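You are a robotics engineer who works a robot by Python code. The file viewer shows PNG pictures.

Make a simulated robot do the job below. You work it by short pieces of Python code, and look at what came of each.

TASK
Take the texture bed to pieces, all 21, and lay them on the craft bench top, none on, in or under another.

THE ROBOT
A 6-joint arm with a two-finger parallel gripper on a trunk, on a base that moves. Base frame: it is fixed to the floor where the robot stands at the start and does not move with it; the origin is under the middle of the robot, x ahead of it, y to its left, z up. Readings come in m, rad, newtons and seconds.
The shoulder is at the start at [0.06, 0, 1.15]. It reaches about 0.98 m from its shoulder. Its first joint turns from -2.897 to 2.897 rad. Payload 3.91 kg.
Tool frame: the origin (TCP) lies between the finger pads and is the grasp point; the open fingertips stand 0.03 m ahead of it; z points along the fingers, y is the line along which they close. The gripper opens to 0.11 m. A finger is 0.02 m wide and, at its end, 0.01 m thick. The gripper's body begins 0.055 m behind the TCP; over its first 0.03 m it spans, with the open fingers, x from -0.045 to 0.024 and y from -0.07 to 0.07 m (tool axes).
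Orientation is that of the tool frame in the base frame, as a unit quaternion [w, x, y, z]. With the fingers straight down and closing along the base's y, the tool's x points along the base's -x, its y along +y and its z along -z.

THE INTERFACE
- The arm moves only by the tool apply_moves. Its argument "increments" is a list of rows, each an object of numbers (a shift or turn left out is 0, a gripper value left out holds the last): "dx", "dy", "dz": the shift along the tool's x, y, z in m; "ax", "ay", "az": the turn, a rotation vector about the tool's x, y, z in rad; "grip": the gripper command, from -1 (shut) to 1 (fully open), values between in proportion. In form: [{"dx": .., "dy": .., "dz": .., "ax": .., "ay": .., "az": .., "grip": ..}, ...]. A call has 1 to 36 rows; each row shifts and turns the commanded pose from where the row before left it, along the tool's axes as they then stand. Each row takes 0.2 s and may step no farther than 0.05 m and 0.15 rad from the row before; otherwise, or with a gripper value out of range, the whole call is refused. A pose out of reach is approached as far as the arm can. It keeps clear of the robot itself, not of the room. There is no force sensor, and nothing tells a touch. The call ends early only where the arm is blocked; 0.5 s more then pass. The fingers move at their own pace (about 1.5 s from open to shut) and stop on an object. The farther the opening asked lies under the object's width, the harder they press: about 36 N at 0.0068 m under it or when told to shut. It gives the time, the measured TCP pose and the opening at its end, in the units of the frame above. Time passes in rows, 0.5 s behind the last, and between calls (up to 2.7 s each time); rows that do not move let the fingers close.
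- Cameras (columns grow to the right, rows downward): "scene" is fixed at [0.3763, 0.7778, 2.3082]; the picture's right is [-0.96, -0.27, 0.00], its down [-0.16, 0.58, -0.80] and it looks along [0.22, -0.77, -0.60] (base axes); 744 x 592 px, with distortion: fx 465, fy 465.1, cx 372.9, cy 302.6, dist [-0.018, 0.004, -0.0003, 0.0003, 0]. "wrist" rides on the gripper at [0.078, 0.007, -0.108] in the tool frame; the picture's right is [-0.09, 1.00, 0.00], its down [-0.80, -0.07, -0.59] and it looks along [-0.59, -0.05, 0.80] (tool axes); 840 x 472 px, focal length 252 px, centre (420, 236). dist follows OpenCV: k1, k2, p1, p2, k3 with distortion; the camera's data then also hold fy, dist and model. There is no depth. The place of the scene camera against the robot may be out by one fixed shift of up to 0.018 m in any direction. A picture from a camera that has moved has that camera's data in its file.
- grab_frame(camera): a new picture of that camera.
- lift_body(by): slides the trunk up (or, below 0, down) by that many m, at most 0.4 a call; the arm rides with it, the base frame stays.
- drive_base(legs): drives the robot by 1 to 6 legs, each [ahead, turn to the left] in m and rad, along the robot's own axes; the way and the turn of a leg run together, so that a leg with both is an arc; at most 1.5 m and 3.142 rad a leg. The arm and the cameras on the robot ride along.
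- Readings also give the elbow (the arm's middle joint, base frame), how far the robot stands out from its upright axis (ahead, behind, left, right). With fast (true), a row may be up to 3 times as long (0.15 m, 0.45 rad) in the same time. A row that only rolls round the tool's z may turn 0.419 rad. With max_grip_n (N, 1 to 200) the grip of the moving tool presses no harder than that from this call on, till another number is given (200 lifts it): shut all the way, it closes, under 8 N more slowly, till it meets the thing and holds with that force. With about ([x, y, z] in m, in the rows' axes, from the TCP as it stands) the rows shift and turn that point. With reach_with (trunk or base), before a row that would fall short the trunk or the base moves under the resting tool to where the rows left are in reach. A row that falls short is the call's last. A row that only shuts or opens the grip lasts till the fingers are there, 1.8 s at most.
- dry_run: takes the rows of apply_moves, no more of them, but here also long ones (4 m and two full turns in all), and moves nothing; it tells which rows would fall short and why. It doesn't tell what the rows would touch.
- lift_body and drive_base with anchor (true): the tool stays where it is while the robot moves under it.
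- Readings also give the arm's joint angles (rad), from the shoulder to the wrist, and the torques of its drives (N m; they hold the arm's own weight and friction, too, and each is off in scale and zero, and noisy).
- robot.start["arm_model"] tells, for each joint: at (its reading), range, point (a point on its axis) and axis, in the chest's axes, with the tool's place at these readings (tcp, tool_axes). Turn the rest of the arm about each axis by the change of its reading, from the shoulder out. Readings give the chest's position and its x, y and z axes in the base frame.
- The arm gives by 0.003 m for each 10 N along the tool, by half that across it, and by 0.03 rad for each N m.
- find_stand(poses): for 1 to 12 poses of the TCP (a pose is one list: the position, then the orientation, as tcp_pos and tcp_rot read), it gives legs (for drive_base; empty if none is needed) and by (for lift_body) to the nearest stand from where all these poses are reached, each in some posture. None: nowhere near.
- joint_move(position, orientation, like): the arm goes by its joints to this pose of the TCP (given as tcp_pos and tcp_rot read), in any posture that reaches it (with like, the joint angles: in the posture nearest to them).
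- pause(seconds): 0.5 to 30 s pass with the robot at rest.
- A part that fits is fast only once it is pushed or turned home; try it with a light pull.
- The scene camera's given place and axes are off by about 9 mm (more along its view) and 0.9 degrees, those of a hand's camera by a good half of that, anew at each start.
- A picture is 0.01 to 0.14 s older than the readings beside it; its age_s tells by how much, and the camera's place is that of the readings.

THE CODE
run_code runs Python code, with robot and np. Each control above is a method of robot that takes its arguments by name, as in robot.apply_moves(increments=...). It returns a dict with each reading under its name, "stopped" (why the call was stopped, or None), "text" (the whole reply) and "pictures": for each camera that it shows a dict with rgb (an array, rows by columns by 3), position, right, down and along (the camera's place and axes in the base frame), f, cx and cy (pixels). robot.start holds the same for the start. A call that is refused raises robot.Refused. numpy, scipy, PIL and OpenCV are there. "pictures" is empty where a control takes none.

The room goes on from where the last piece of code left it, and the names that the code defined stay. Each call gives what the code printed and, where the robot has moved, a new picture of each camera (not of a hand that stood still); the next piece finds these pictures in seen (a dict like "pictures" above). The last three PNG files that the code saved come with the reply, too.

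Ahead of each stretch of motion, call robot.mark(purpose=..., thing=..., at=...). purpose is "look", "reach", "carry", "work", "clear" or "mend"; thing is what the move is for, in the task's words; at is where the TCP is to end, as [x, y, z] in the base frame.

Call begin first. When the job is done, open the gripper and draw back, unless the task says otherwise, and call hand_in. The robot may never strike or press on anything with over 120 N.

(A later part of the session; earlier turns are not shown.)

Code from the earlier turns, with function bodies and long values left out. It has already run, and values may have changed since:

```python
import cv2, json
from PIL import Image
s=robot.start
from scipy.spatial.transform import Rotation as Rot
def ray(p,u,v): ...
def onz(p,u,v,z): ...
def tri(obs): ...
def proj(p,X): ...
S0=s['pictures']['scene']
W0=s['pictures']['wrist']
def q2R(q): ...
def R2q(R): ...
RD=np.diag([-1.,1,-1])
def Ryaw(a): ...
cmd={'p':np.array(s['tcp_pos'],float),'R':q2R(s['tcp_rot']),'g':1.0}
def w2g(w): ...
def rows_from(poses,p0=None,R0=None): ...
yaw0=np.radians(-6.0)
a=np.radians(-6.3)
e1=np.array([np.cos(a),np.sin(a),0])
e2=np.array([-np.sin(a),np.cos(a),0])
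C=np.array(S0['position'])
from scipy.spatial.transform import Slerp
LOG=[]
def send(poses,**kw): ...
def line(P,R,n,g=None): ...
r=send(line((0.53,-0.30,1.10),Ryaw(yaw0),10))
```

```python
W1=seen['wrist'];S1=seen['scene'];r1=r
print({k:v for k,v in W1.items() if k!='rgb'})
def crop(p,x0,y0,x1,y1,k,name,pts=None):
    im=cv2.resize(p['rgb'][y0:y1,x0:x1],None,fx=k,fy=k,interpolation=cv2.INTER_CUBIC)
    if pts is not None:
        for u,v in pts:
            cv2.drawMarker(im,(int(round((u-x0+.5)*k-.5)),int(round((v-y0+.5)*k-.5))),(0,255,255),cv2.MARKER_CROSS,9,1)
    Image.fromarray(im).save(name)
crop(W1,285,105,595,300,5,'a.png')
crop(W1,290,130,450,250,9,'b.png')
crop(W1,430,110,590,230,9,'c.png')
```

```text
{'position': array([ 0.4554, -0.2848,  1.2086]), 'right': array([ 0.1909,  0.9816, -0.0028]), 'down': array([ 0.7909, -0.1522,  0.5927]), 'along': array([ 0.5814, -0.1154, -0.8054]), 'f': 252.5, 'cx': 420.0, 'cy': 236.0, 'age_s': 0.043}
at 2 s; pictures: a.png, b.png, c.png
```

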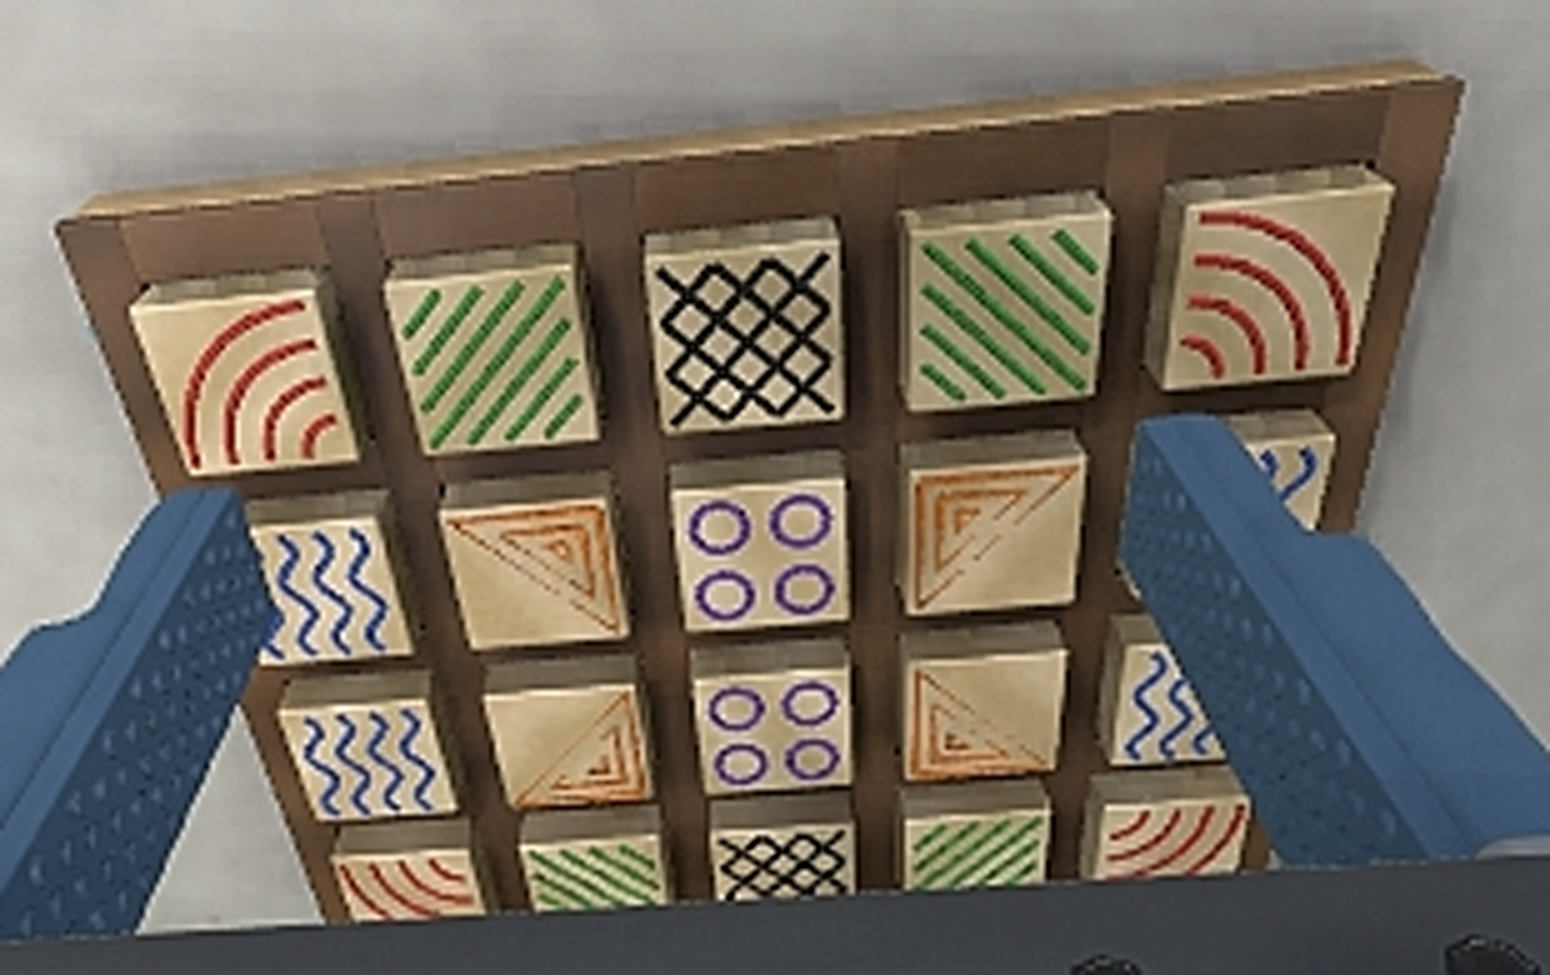

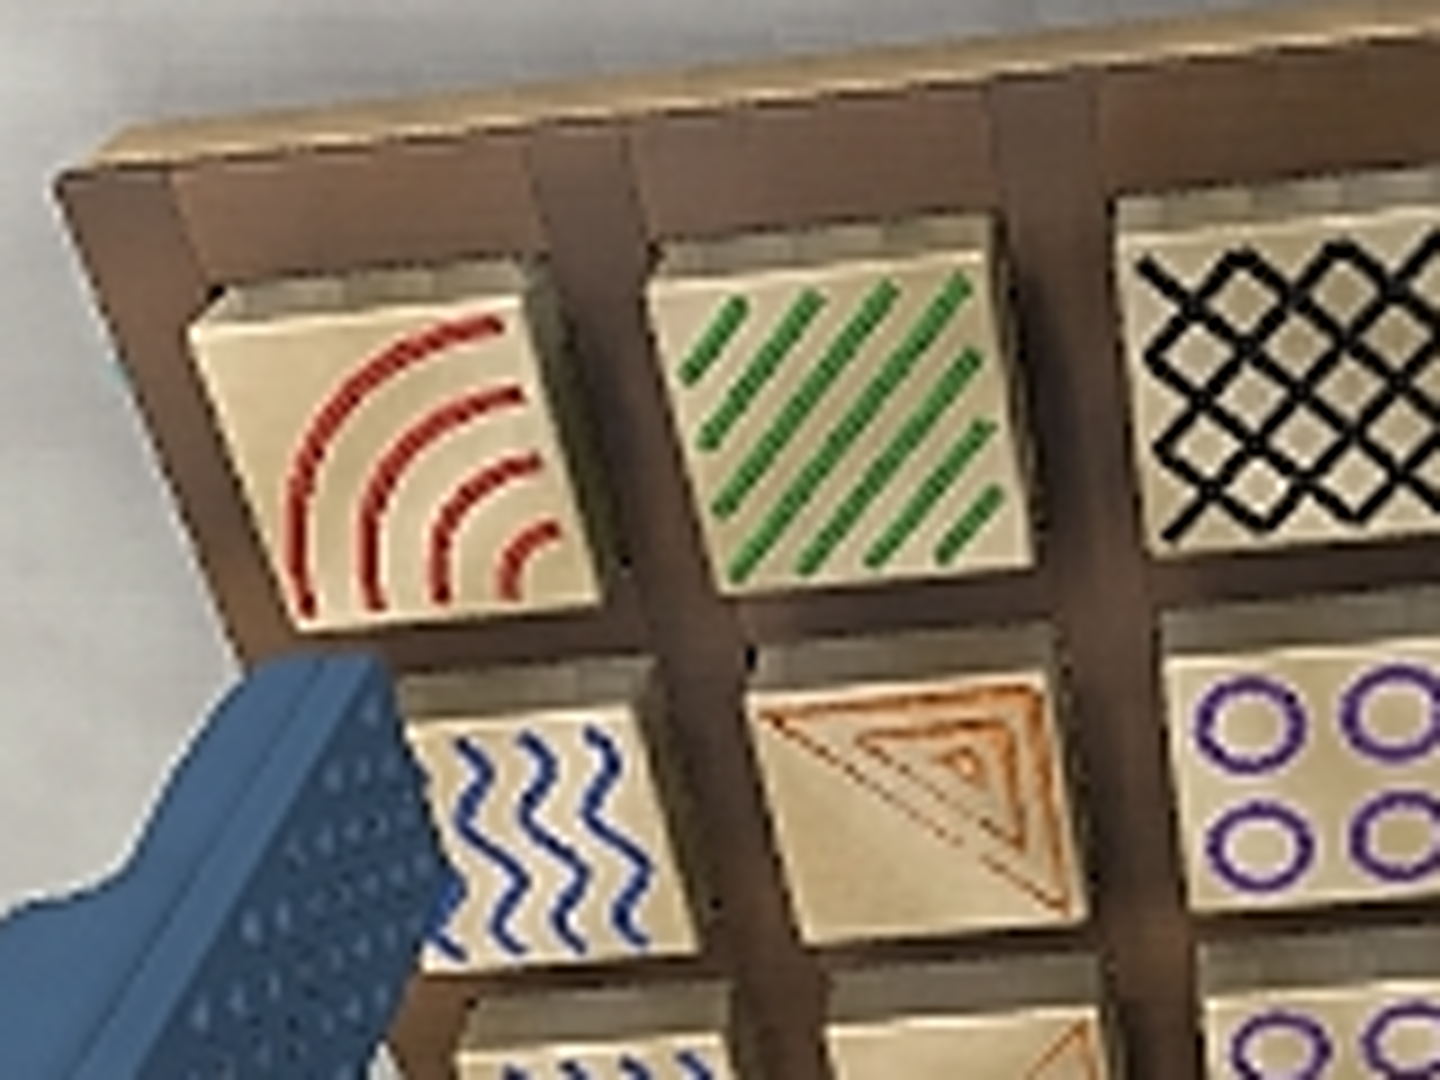

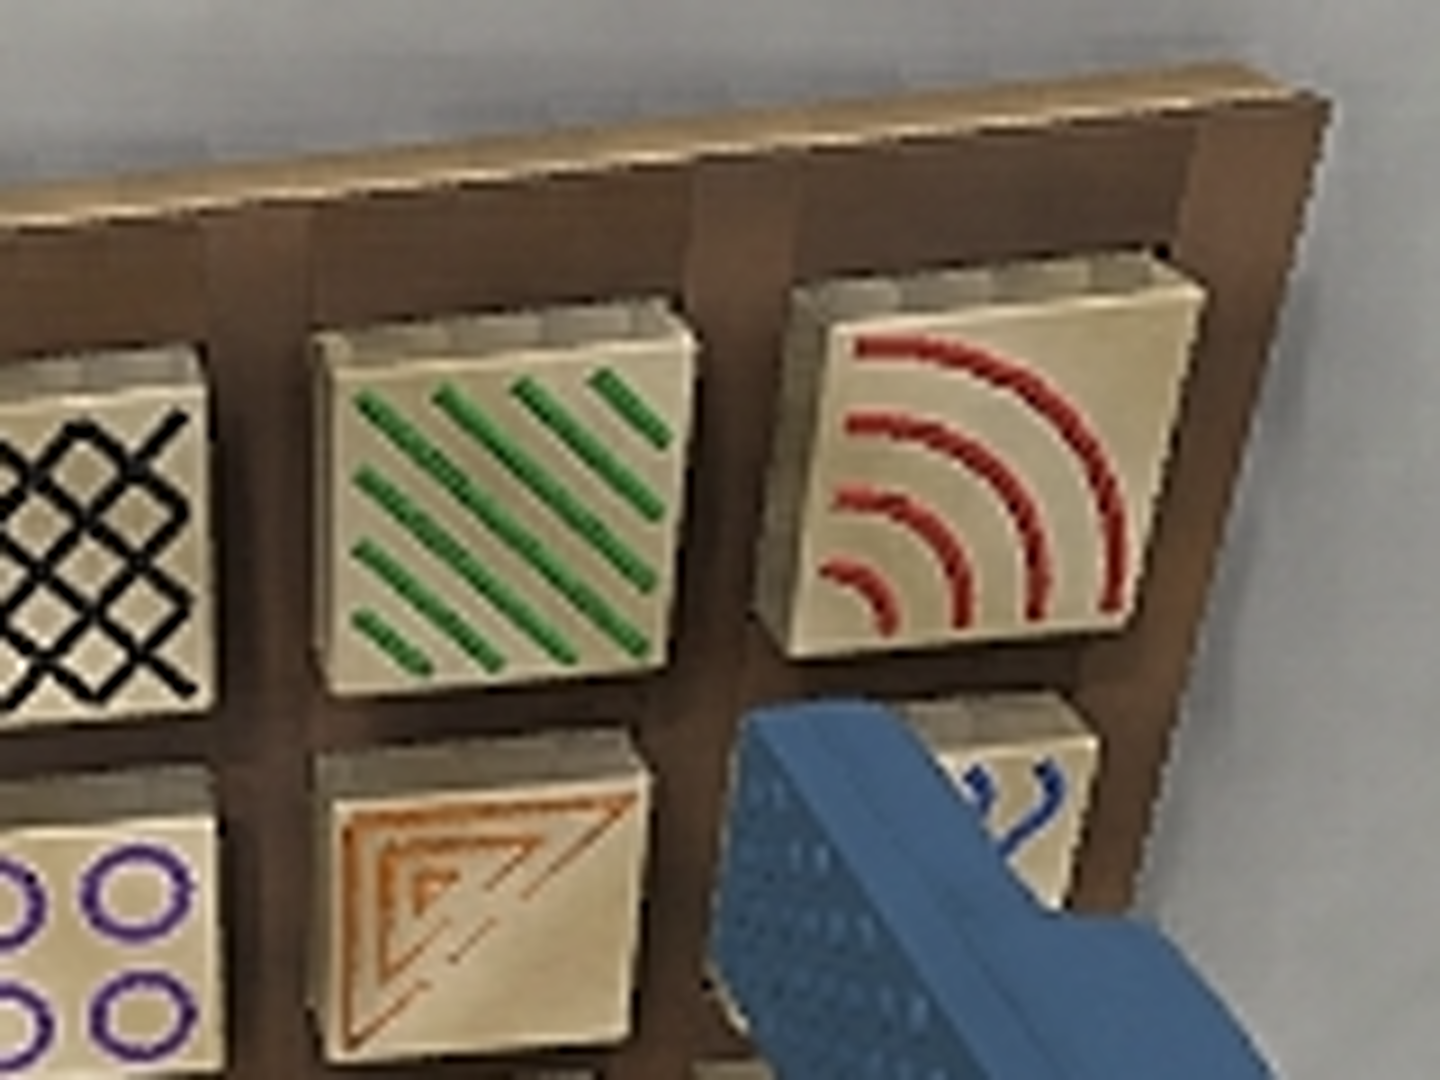

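```python
cor1={(0,0):[(132,308),(313,290),(360,458),(193,476)],(0,1):[(386,280),(572,262),(598,438),(425,457)],(0,2):[(646,254),(840,236),(843,416),(668,433)],(0,3):[(908,229),(1110,209),(1096,394),(912,411)],(0,4):[(1188,205),(1395,183),(1349,372),(1165,389)],
(1,1):[(440,514),(608,497),(630,635),(472,650)],(1,2):[(672,490),(847,474),(849,619),(686,634)],(1,3):[(912,470),(1087,453),(1076,600),(913,616)],
(2,0):[(279,710),(430,698),(458,812),(312,822)],(2,1):[(484,694),(637,681),(654,796),(507,809)],(2,2):[(694,679),(852,666),(854,783),(705,796)],(2,3):[(908,660),(1065,647),(1057,769),(908,782)]}
cor1={k:np.array(v)/5+[285,105] for k,v in cor1.items()}
for k,v in cor1.items():
    P=np.array([onz(W1,u,w,0.975) for u,w in v])
    print(k,P.mean(0)[:2],'sides',np.round([np.linalg.norm(P[i]-P[(i+1)%4])*1000 for i in range(4)],1))
# bed corners in both wrist pictures
print('bed top front-right',tri([(W1,285+55/5,105+226/5),(W0,390+144/8,230+340/8)]))
print('bed top front-left',tri([(W1,285+1466/5,105+80/5),(W0,390+1178/8,230+345/8)]))
print('bed bottom front-right',tri([(W1,285+92/5,105+197/5),(W0,390+146/8,230+296/8)]))
print('bed bottom front-left',tri([(W1,285+1415/5,105+60/5),(W0,390+1143/8,230+297/8)]))
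print('block00',tri([(W1,*cor1[(0,0)][0]),(W0,390+198/8,230+416/8)]),tri([(W1,*cor1[(0,0)][1]),(W0,390+342/8,230+416/8)]))
Rt=q2R(r1['tcp_rot']);pt=np.array(r1['tcp_pos'])
tips=[pt+Rt@np.array([x,y,0.03]) for x in(-.01,.01) for y in(-.065,-.055,.055,.065)]
pp=proj(W1,tips)-0.5
print(pp)
crop(W1,200,180,360,320,8,'a.png',pp);crop(W1,490,170,650,310,8,'b.png',pp)
```

```text
(0, 0) [ 0.543  -0.3886] sides [35.4 35.7 35.7 36.3]
(0, 1) [ 0.5475 -0.3393] sides [35.4 36.4 36.1 37.3]
(0, 2) [ 0.552  -0.2896] sides [36.  36.4 35.5 36.9]
(0, 3) [ 0.5566 -0.2406] sides [36.6 36.6 36.4 36.7]
(0, 4) [ 0.5615 -0.1908] sides [36.5 36.4 35.5 36.2]
(1, 1) [ 0.5973 -0.3438] sides [36.1 35.8 36.6 35.9]
(1, 2) [ 0.6017 -0.2944] sides [36.6 36.8 36.9 37.1]
(1, 3) [ 0.6064 -0.2445] sides [35.7 36.6 36.  37. ]
(2, 0) [ 0.642 -0.398] sides [36.5 36.8 37.7 36.6]
(2, 1) [ 0.6465 -0.3485] sides [36.3 36.5 37.4 37. ]
(2, 2) [ 0.6515 -0.2989] sides [36.7 36.4 37.2 37. ]
(2, 3) [ 0.6559 -0.2495] sides [35.6 37.4 36.4 37.9]
bed top front-right (array([ 0.5139, -0.4306,  0.9395]), [0.0002055533614983829, 0.00020555336149855326])
bed top front-left (array([ 0.5398, -0.1451,  0.9413]), [0.001369030823187201, 0.0013690308231871515])
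bed bottom front-right (array([ 0.5138, -0.4302,  0.9213]), [0.0005977829904915104, 0.0005977829904917454])
bed bottom front-left (array([ 0.5397, -0.1471,  0.9223]), [0.0021736309110706275, 0.0021736309110706384])
block00 (array([ 0.5302, -0.4165,  0.953 ]), [0.000615851380235042, 0.0006158513802351182]) (array([ 0.5334, -0.3772,  0.9537]), [0.00026513402533212766, 0.0002651340253321565])
[[322.9488 224.2561]
 [337.8669 223.0993]
 [508.4146 209.8736]
 [524.5303 208.6239]
 [312.5512 197.1285]
 [328.5882 195.7897]
 [512.4843 180.4381]
 [529.9144 178.983 ]]
at 2 s; pictures: a.png, b.png
```

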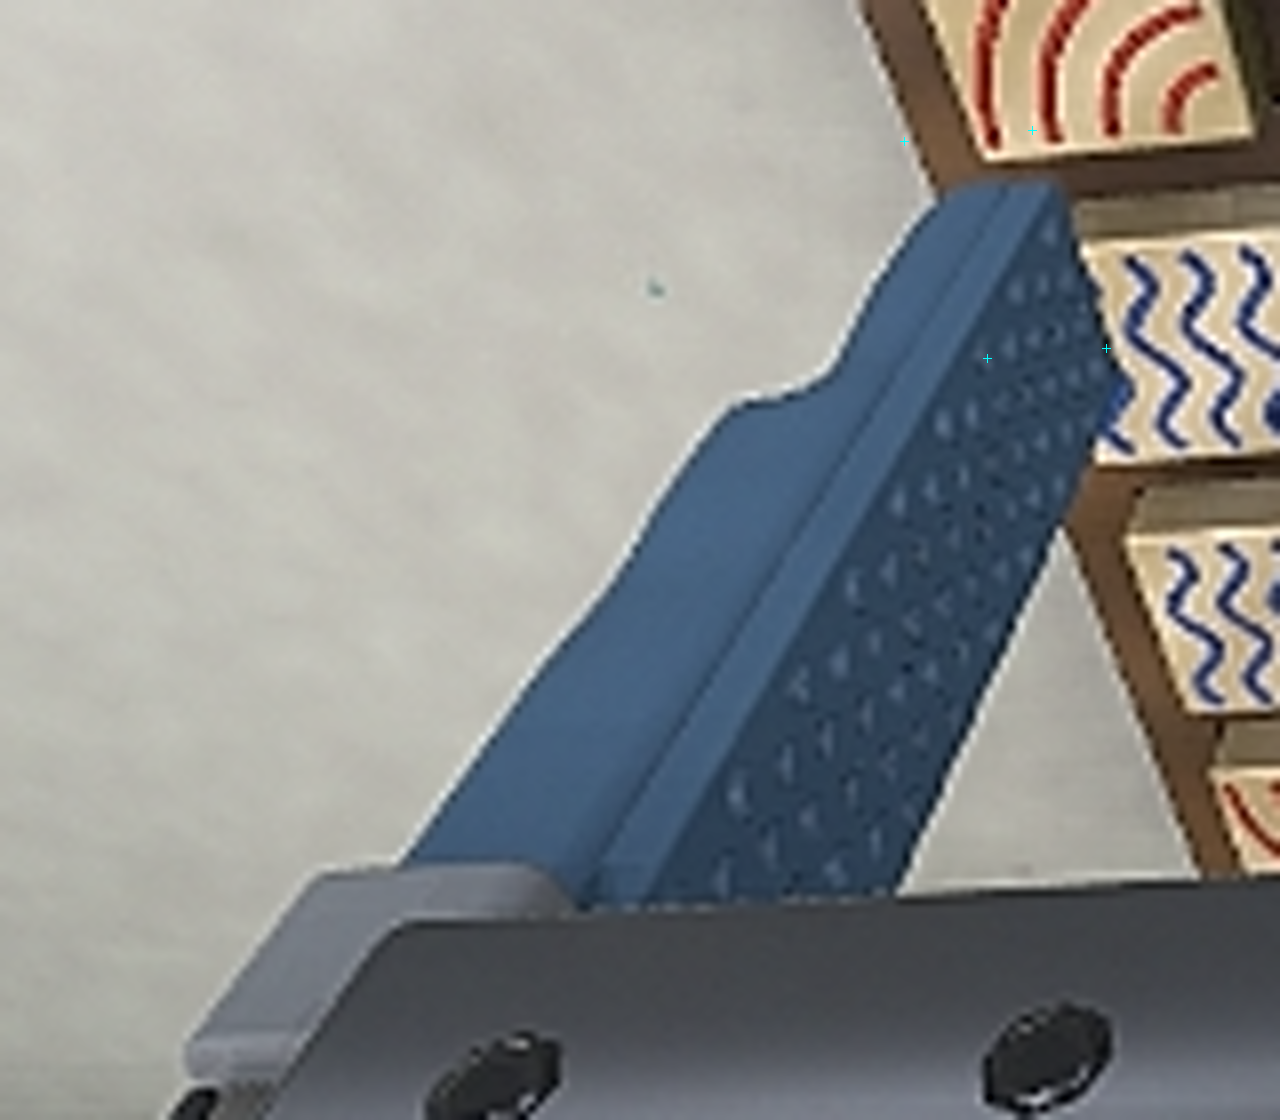

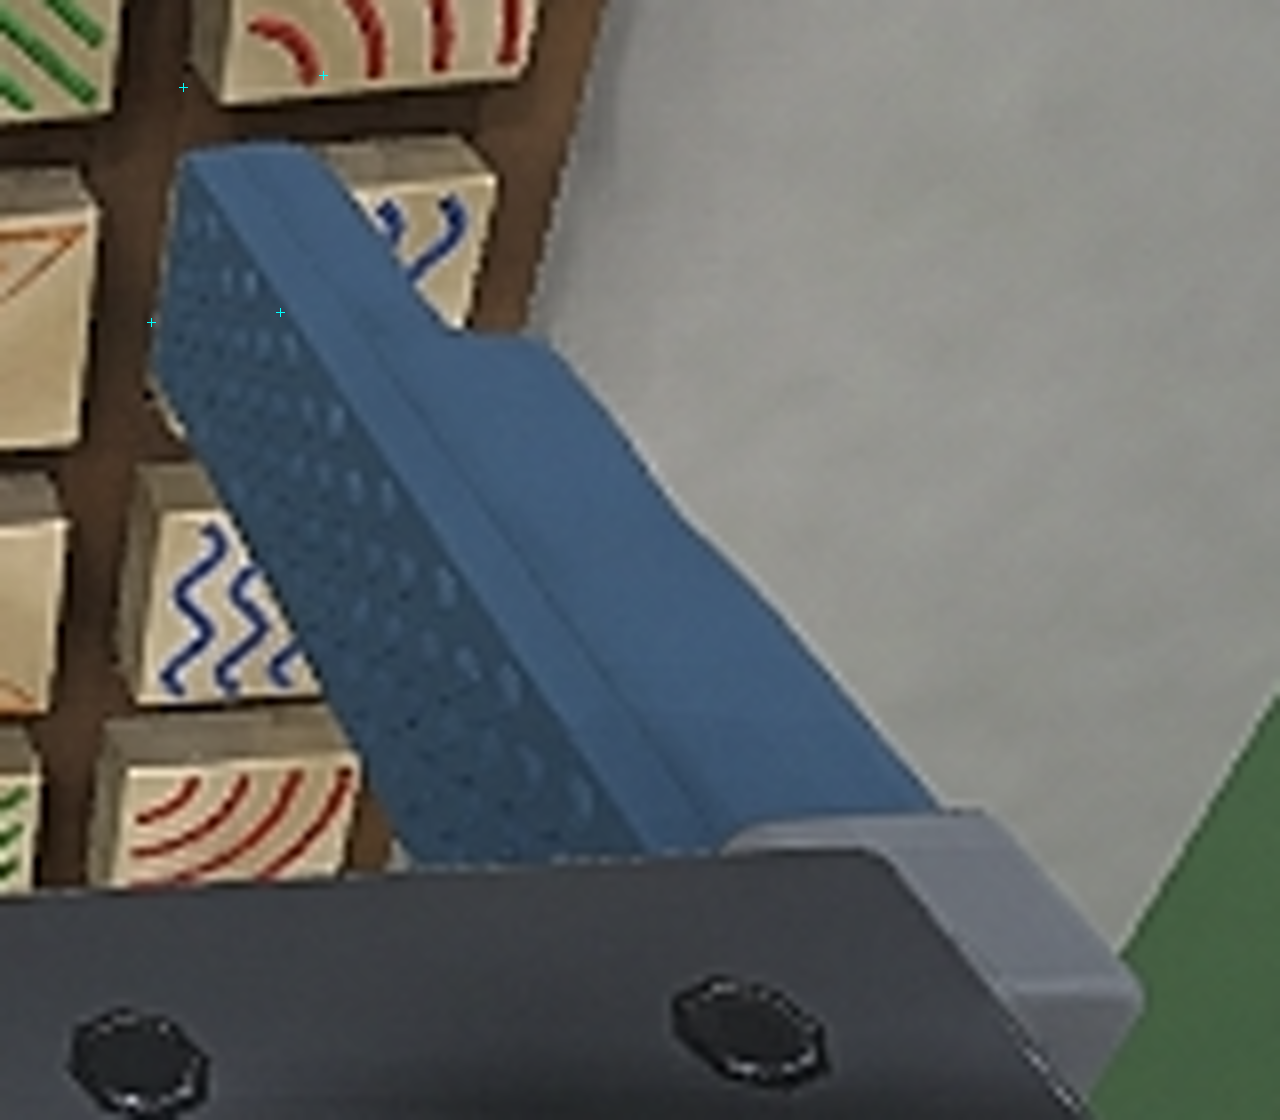

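```python
for k in [(0,0),(0,4),(2,0)]:
    P=np.array([onz(W1,u,w,0.953) for u,w in cor1[k]]);print(k,P.mean(0))
P04=np.array([onz(W1,u,w,0.953) for u,w in cor1[(0,4)]]).mean(0)
yaw=np.radians(-5.3)
tgt=[P04[0]-0.004,P04[1],1.02]
robot.mark(purpose='reach',thing='texture block, front row, left corner',at=[float(tgt[0]),float(tgt[1]),0.973])
r2=send(line(tgt,Ryaw(yaw),6,w2g(0.044)))
```

```text
(0, 0) [ 0.5513 -0.3983  0.953 ]
(0, 4) [ 0.5715 -0.1819  0.953 ]
(2, 0) [ 0.6596 -0.4087  0.953 ]
t 4.2 tcp [0.5675, -0.1819, 1.0179] err mm [-0.   0.  -2.1] rot mrad [-4.1 -1.8 -1.5] w 0.044 stopped None
at 4 s; pictures: scene, wrist
```

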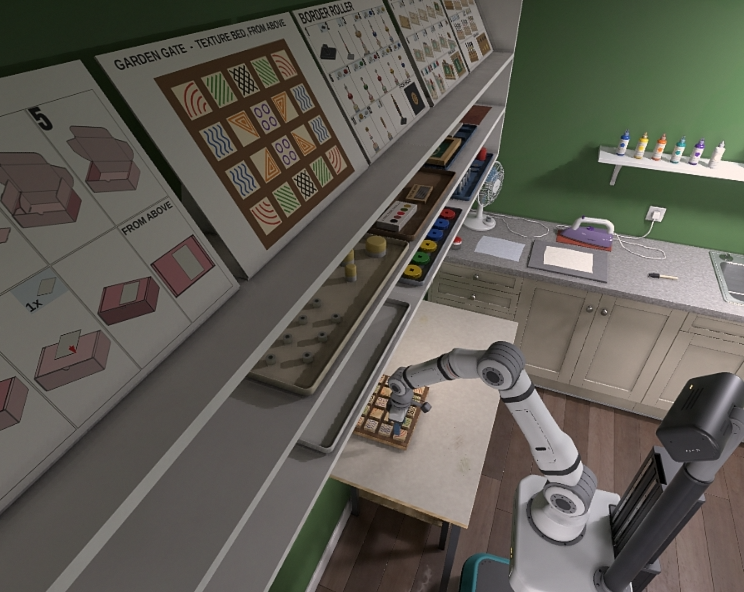

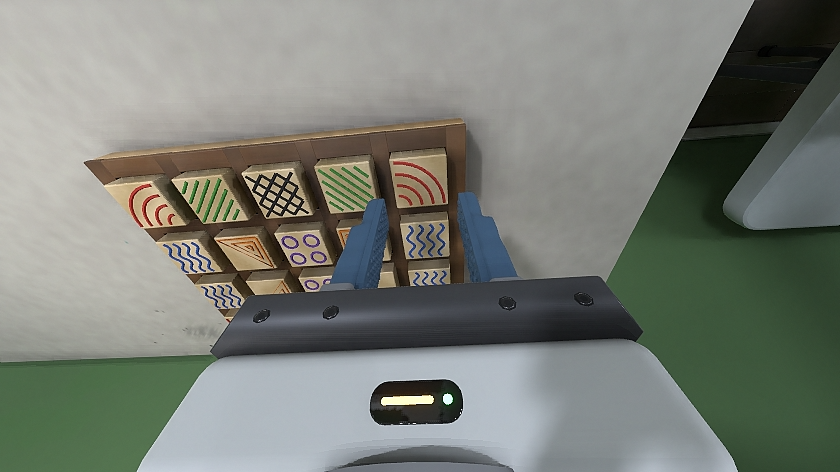

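```python
W2=seen['wrist']
def camR(p):
    M=np.array([p['right'],p['down'],p['along']]).T
    U,_,Vt=np.linalg.svd(M);return U@Vt
for p,rr in ((W0,s),(W1,r1),(W2,r2)):
    Rt=q2R(rr['tcp_rot']);print(Rt.T@(p['position']-np.array(rr['tcp_pos'])), Rot.from_matrix(Rt.T@camR(p)).as_rotvec())
g=robot.grab_frame(camera='wrist');print(g.keys());print(g['text'])
W2b=g['pictures']['wrist'];print(W2b['position'],W2['position'],camR(W2b)-camR(W2))
crop(W2,340,130,520,300,7,'a.png')
```

```text
[ 0.0752  0.0067 -0.1074] [-0.4815 -0.5279  1.5981]
[ 0.0767  0.0062 -0.1076] [-0.4837 -0.5266  1.5992]
[ 0.0772  0.007  -0.1096] [-0.4822 -0.5293  1.6002]
dict_keys(['stopped', 'text', 'taken', 'pictures'])
taken
[ 0.4911 -0.1672  1.1273] [ 0.4911 -0.1672  1.1273] [[0. 0. 0.]
 [0. 0. 0.]
 [0. 0. 0.]]
at 4 s; pictures: a.png
```

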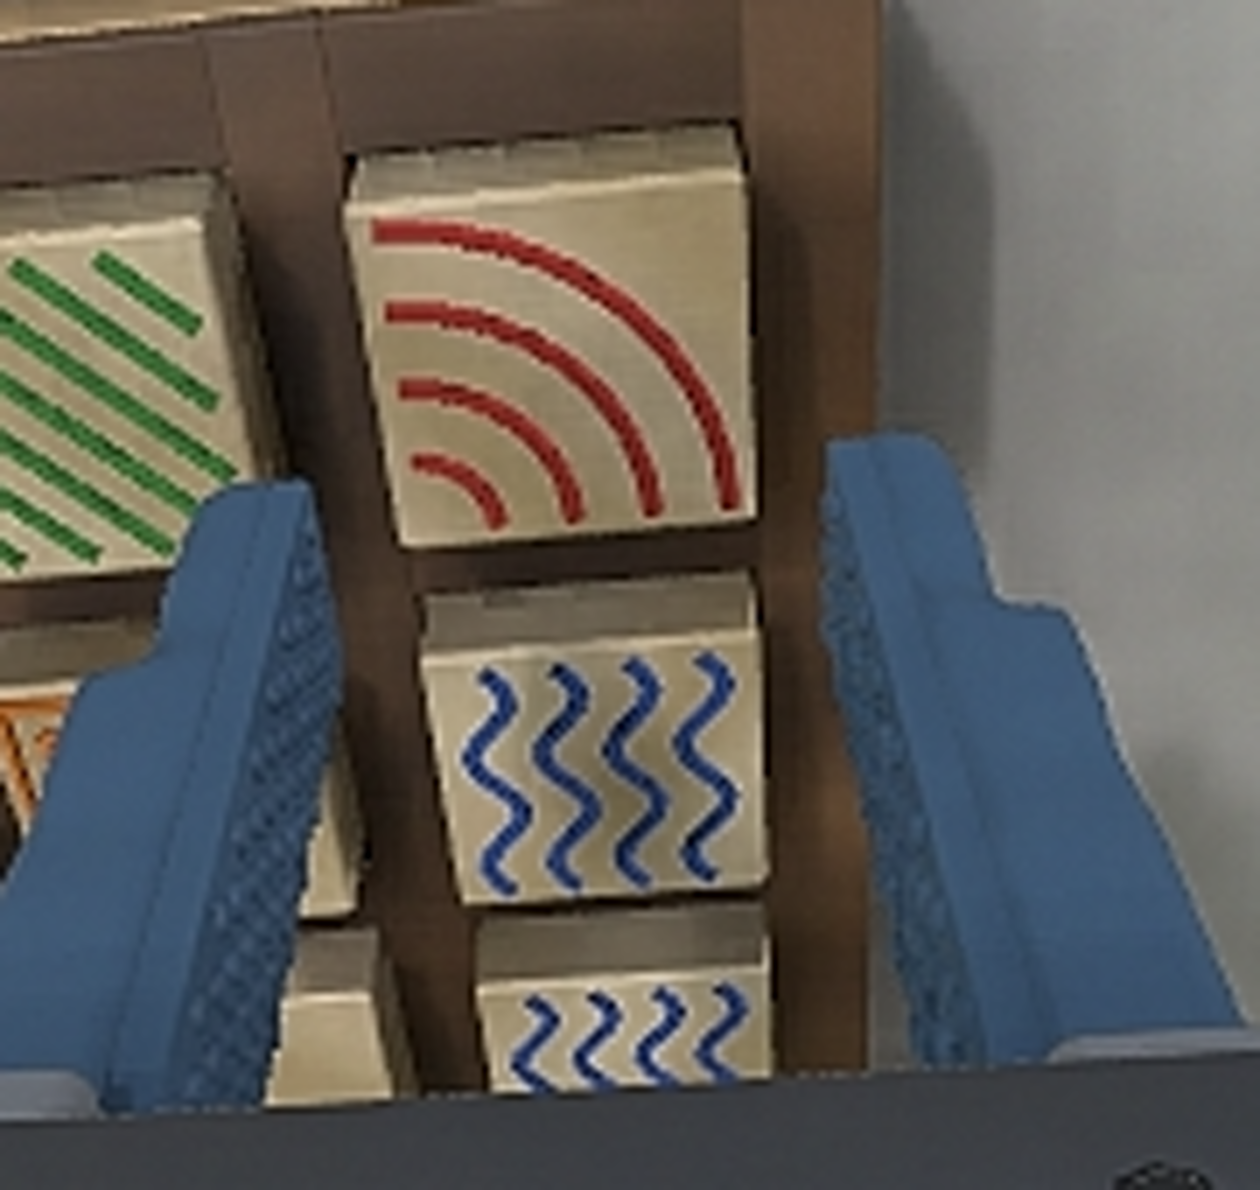

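```python
from scipy.optimize import least_squares
from scipy.ndimage import map_coordinates, gaussian_filter
F=252.5;CX=420.;CY=236.
PITCH=0.054;BS=0.040
def pj(Rc,pc,X):   # continuous pixel coordinates
    c=(np.atleast_2d(X)-pc)@Rc
    return np.stack([CX+F*c[:,0]/c[:,2],CY+F*c[:,1]/c[:,2]],1)
def hand_mask(img):
    f=img.astype(int)
    m=((f[...,2]-f[...,0]>18)&(f[...,2]>f[...,1])).astype(np.uint8)
    m=cv2.morphologyEx(m,cv2.MORPH_OPEN,np.ones((6,6),np.uint8))
    cv2.fillPoly(m,[np.array([(0,302),(240,291),(600,272),(839,262),(839,471),(0,471)])],1)
    return cv2.dilate(m,np.ones((9,9),np.uint8))>0
def edge_samples(cells,bs=BS):
    out=[]
    for (i,j) in cells:
        for n in ((1,0),(-1,0),(0,1),(0,-1)):
            n=np.array(n+(0,),float);t=np.array([-n[1],n[0],0])
            for u in np.linspace(-0.36,0.36,9):
                out.append((np.array([i*PITCH,j*PITCH,0])+t*u*bs,n,t,(i,j)))
    return out
def find_edges(img,Rc,pc,cells,rng=3.0,bs=BS,extra=None):
    G=gaussian_filter(img.astype(float)[...,:2].mean(2),0.6);M=hand_mask(img)
    if extra is not None: M=M|extra
    obs=[]
    for X0,n,t,c in edge_samples(cells):
        X=X0+n*bs/2
        a,b,d=pj(Rc,pc,np.array([X,X+t*0.002,X+n*0.002]))
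        if not(6<a[0]<833 and 6<a[1]<465) or M[int(a[1]),int(a[0])]: continue
        tt=(b-a)/np.linalg.norm(b-a);nn=np.array([-tt[1],tt[0]]);nn*=np.sign(nn@(d-a))
        ss=np.arange(-rng-1,rng+1.01,0.25)
        pr=sum(map_coordinates(G,[a[1]-.5+ss*nn[1]+k*tt[1],a[0]-.5+ss*nn[0]+k*tt[0]],order=1) for k in(-1,0,1))/3
        gr=pr[:-4]-pr[4:];sm=ss[2:-2]
        sc=gr*np.exp(-(sm/(1.5*rng))**2)
        k=np.argmax(sc)
        if gr[k]<10 or k<2 or k>len(gr)-3: continue
        w=np.clip(gr[k-2:k+3]-gr[k]*0.5,0,None);s0=(w*sm[k-2:k+3]).sum()/w.sum()
        obs.append((X0,n,a+nn*s0,nn,c))
    return obs
def fit_pose(img,Rc,pc,cells,rngs=(4,2.5,2),fit_bs=False,extra=None):
    bs=BS
    for rng in rngs:
        obs=find_edges(img,Rc,pc,cells,rng,bs,extra)
        X0=np.array([o[0] for o in obs]);N=np.array([o[1] for o in obs]);U=np.array([o[2] for o in obs]);NN=np.array([o[3] for o in obs])
        def res(x):
            b=bs+(x[6] if fit_bs else 0)
            return np.r_[((pj(Rot.from_rotvec(x[:3]).as_matrix()@Rc,pc+x[3:6],X0+N*b/2)-U)*NN).sum(1),x[6]*1]
        so=least_squares(res,np.zeros(7),loss='soft_l1',f_scale=0.3,x_scale=[.01]*3+[.001]*4)
        x=so.x;Rc=Rot.from_rotvec(x[:3]).as_matrix()@Rc;pc=pc+x[3:6];bs+=x[6] if fit_bs else 0
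    return Rc,pc,bs,len(obs),float(np.median(np.abs(so.fun))),obs
ALL=[(i,j) for i in range(4) for j in range(5)]
Rb=Rot.from_euler('z',yaw).as_matrix();pb=np.array([0.5513,-0.3983,0.953])
fits={}
for nm,p in (('1',W1),('2',W2)):
    Rc=Rb.T@camR(p);pc=Rb.T@(p['position']-pb)
    Rc2,pc2,bs,n,med,obs=fit_pose(p['rgb'],Rc,pc,ALL,rngs=(5,4,2.5,2),fit_bs=True)
    fits[nm]=(Rc2,pc2,obs)
    Rw=camR(p)@Rc2.T
    print(nm,'pc',pc,pc2,'bs',bs,n,med,'bed rot',np.degrees(Rot.from_matrix(Rw).as_rotvec()),'bed pos',p['position']-Rw@pc2)
crop(W2,80,110,500,310,3,'a.png',[o[2]-.5 for o in fits['2'][2]])
crop(W1,285,105,595,300,4,'b.png',[o[2]-.5 for o in fits['1'][2]])
```

```text
1 pc [-0.106   0.1042  0.2556] [-0.1054  0.105   0.2537] bs 0.03964657981723664 537 0.13685463095691985 bed rot [ 0.2157 -0.0129 -5.271 ] bed pos [ 0.5508 -0.3981  0.9545]
2 pc [-0.0813  0.2246  0.1743] [-0.0796  0.2243  0.172 ] bs 0.03953171685211746 356 0.11727770144176741 bed rot [ 0.0406  0.0588 -5.2465] bed pos [ 0.5497 -0.3977  0.9551]
at 4 s; pictures: a.png, b.png
```

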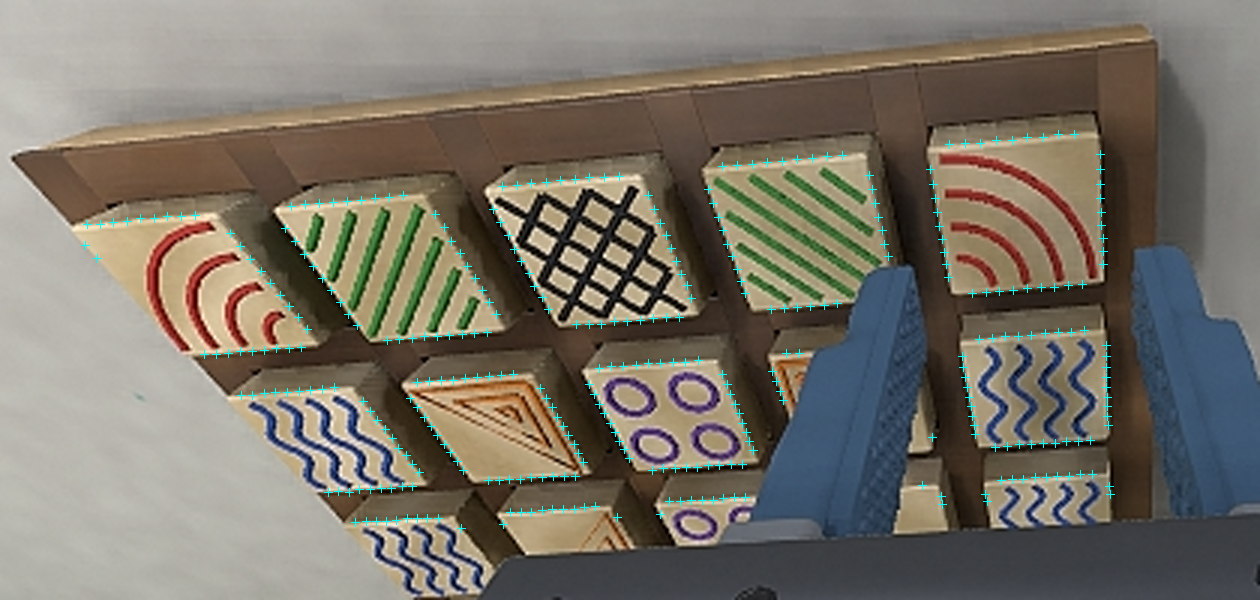

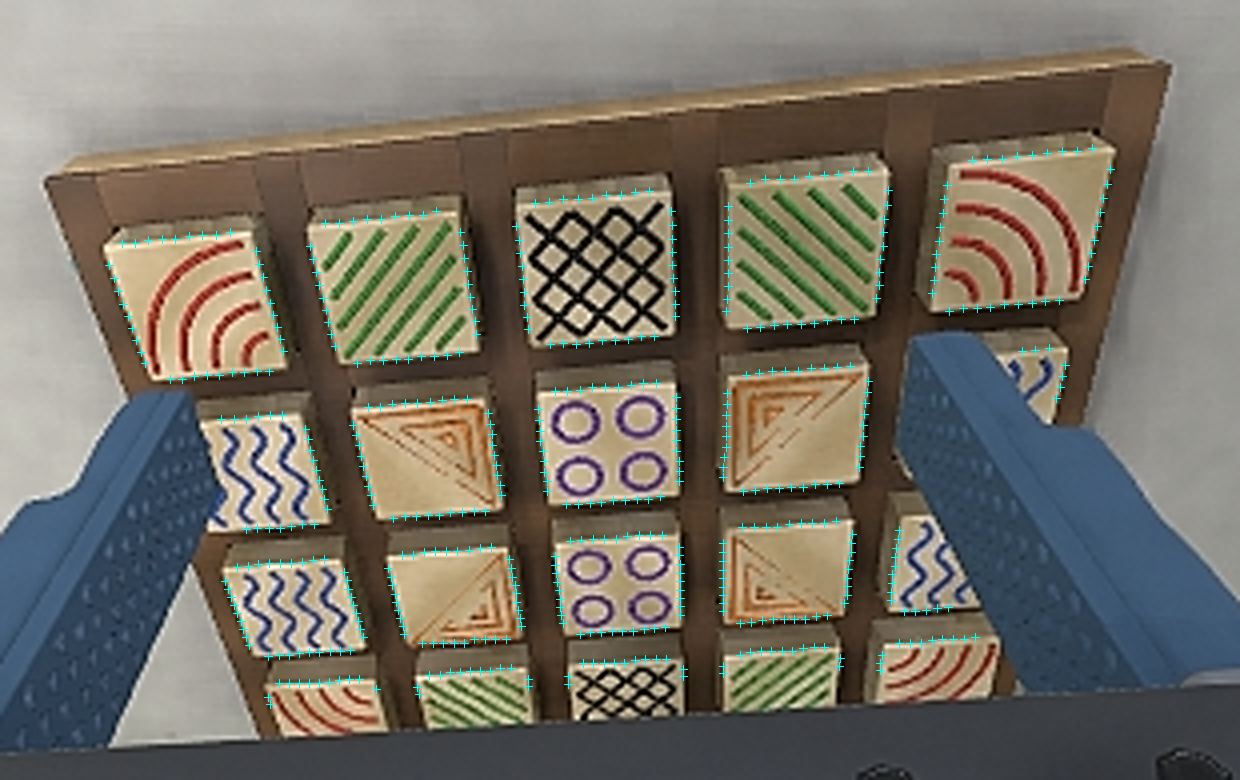

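```python
Rtc=Rot.from_rotvec([-0.4825,-0.528,1.599]).as_matrix()
fo=[(0.1099,1,-1,332.3,203.1),(0.1099,-1,-1,340.3,226.9),(0.1099,1,1,513.1,189.6),(0.1099,-1,1,509.1,216.5),
    (0.044,1,-1,384.1,198.7),(0.044,-1,-1,389,226),(0.044,1,1,458.4,193.3),(0.044,-1,1,457.3,220.3)]
def res(x):
    Rr=Rot.from_rotvec(x[5:8]).as_matrix()@Rtc
    o=[pj(Rr,x[:3],np.array([sx*x[3],sy*(w/2+x[4]),0.03]))[0]-[u,v] for w,sx,sy,u,v in fo]
    return np.r_[np.concatenate(o),x[5:8]/0.004*0.5]
so=least_squares(res,[0.077,0.007,-0.108,0.01,0,0,0,0],x_scale=0.001);print(so.x,np.round(so.fun,1))
ptc=so.x[:3];Rtc2=Rot.from_rotvec(so.x[5:8]).as_matrix()@Rtc
def tool_in_bed(Rc,pc):
    Rt=Rc@Rtc2.T;return Rt,pc-Rt@ptc
for nm in '12':
    Rt,pt=tool_in_bed(*fits[nm][:2]);print(nm,'tcp in bed',pt,'tip',pt+Rt[:,2]*0.03,'rot',np.degrees(Rot.from_matrix(Rt@RD.T).as_rotvec()))
# heights: lower edge of the block (1,4) front face, bed corners
def ray_b(f,u,v):
    Rc,pc=f[:2];d=Rc@np.array([(u-CX)/F,(v-CY)/F,1]);return pc,d/np.linalg.norm(d)
o,d=ray_b(fits['2'],340+590/7,130+586/7);print('front face foot',o+d*((0.054-0.0198)-o[0])/d[0])
o,d=ray_b(fits['2'],340+620/7,130+915/7);print('front face foot2',o+d*((0.108-0.0198)-o[0])/d[0])
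def trib(l):
    A=np.zeros((3,3));b=np.zeros(3)
    for f,u,v in l:
        o,r=ray_b(f,u,v);M=np.eye(3)-np.outer(r,r);A+=M;b+=M@o
    return np.linalg.solve(A,b)
print('bed top FR',trib([(fits['1'],285+55/5,105+226/5),(fits['2'],80+12/3,110+157/3)]))
print('bed top FL',trib([(fits['1'],285+1466/5,105+80/5),(fits['2'],80+1157/3,110+42/3)]))
print('bed bot FR',trib([(fits['1'],285+92/5,105+197/5),(fits['2'],80+100/3,110+128/3)]))
print('bed bot FL',trib([(fits['1'],285+1415/5,105+60/5),(fits['2'],80+1143/3,110+24/3)]))
```

```text
[ 0.0821  0.0061 -0.109   0.0097  0.0007  0.0034  0.     -0.0055] [-0.2 -0.2  0.2  1.3 -0.1 -0.2 -0.1  0.   0.1  0.3  0.1 -1.2 -0.4  0.2
  0.6 -0.2  0.4  0.  -0.7]
1 tcp in bed [-0.0237  0.0973  0.1444] tip [-0.0239  0.0972  0.1144] rot [-0.1707  0.2187 -0.8697]
2 tcp in bed [0.0029 0.2172 0.0633] tip [0.003  0.2171 0.0333] rot [-0.0989 -0.2189 -0.5466]
front face foot [ 0.0342  0.2163 -0.0123]
front face foot2 [ 0.0882  0.216  -0.0119]
bed top FR [-0.0344 -0.0346 -0.0121]
bed top FL [-0.0352  0.2503 -0.0105]
bed bot FR [-0.0338 -0.0361 -0.0356]
bed bot FL [-0.0349  0.2496 -0.0301]
at 4 s; pictures: none, as the robot has not moved
```

```python
ZT=0.9555
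P=cmd['p']+Rb@np.array([-0.0029,-0.0011,0]);P[2]=ZT+0.03-0.009
r3=send(line(P,Ryaw(np.radians(-5.0)),4))
def measure(cells,p=None,extra=None,show=None):
    if p is None: p=robot.grab_frame(camera='wrist')['pictures']['wrist']
    Rc=Rb.T@camR(p);pc=Rb.T@(p['position']-pbc)
    Rc,pc,bs,n,med,obs=fit_pose(p['rgb'],Rc,pc,cells,rngs=(5,3,2),extra=extra)
    Rt,pt=tool_in_bed(Rc,pc)
    print('  n',n,'med %.2f'%med,'tip in bed mm',np.round((pt+Rt[:,2]*0.03)*1000,1),'rot deg',np.round(np.degrees(Rot.from_matrix(Rt@RD.T).as_rotvec()),2))
    if show: crop(p,180,60,660,300,3,show,[o[2]-.5 for o in obs])
    return Rt,pt,(Rc,pc),p
BS=0.0396
pbc=np.array([0.5502,-0.3979,0.955])
m3=measure(ALL,show='a.png')
```

```text
t 5.5 tcp [0.5644, -0.1814, 0.9757] err mm [-0.1  1.4 -0.8] rot mrad [-4.1 -1.8 -2.8] w 0.044 stopped None
  n 212 med 0.18 tip in bed mm [ -0.2 216.3  -9.8] rot deg [-0.06 -0.25 -0.03]
at 6 s; pictures: scene, wrist, a.png
```

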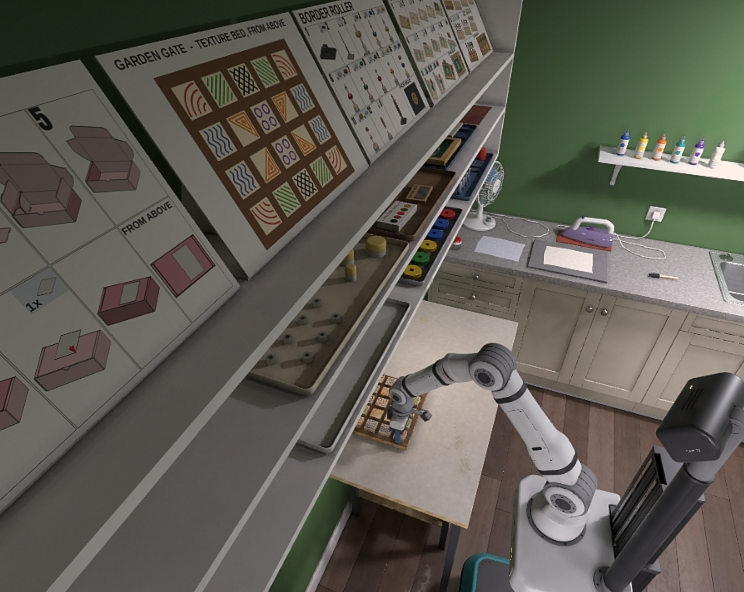

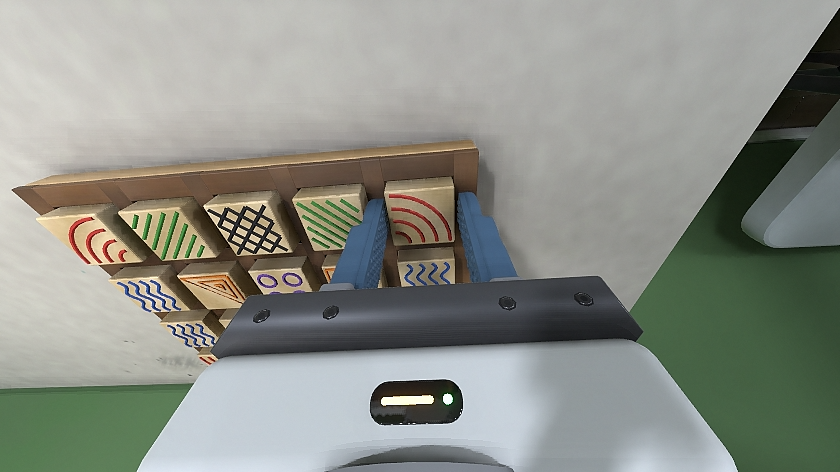

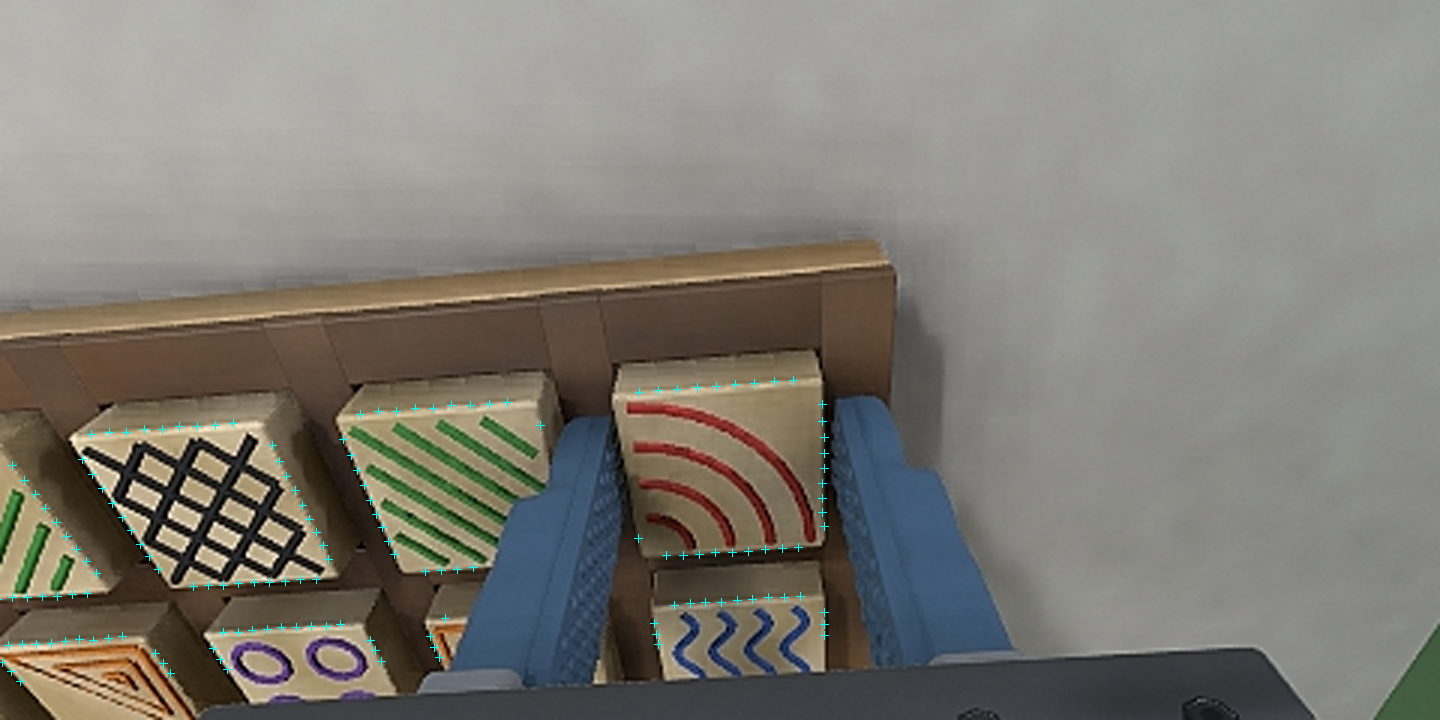

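```python
Pg0=cmd['p'].copy();Rg=cmd['R'].copy()
r=send([(Pg0,Rg,w2g(0.032))])
robot.mark(purpose='carry',thing='texture block, front row, left corner',at=[0.40,-0.14,0.965])
r=send([(Pg0+[0,0,dz],Rg,None) for dz in (0.003,0.010,0.022,0.034,0.040)])
left=[c for c in ALL if c!=(0,4)]
m4=measure(left,show='a.png')
crop(m4[3],350,100,500,280,7,'b.png')
```

```text
t 6.2 tcp [0.5645, -0.1816, 0.9754] err mm [-0.   1.2 -1.1] rot mrad [-4.1 -1.8 -2.8] w 0.0391 stopped None
t 7.5 tcp [0.5642, -0.1823, 1.0151] err mm [-0.3  0.5 -1.4] rot mrad [-2.1 -1.9 -2.8] w 0.0388 stopped None
  n 300 med 0.15 tip in bed mm [  0.8 216.3  30.1] rot deg [-0.01 -0.16 -0.02]
at 8 s; pictures: scene, wrist, a.png, b.png
```

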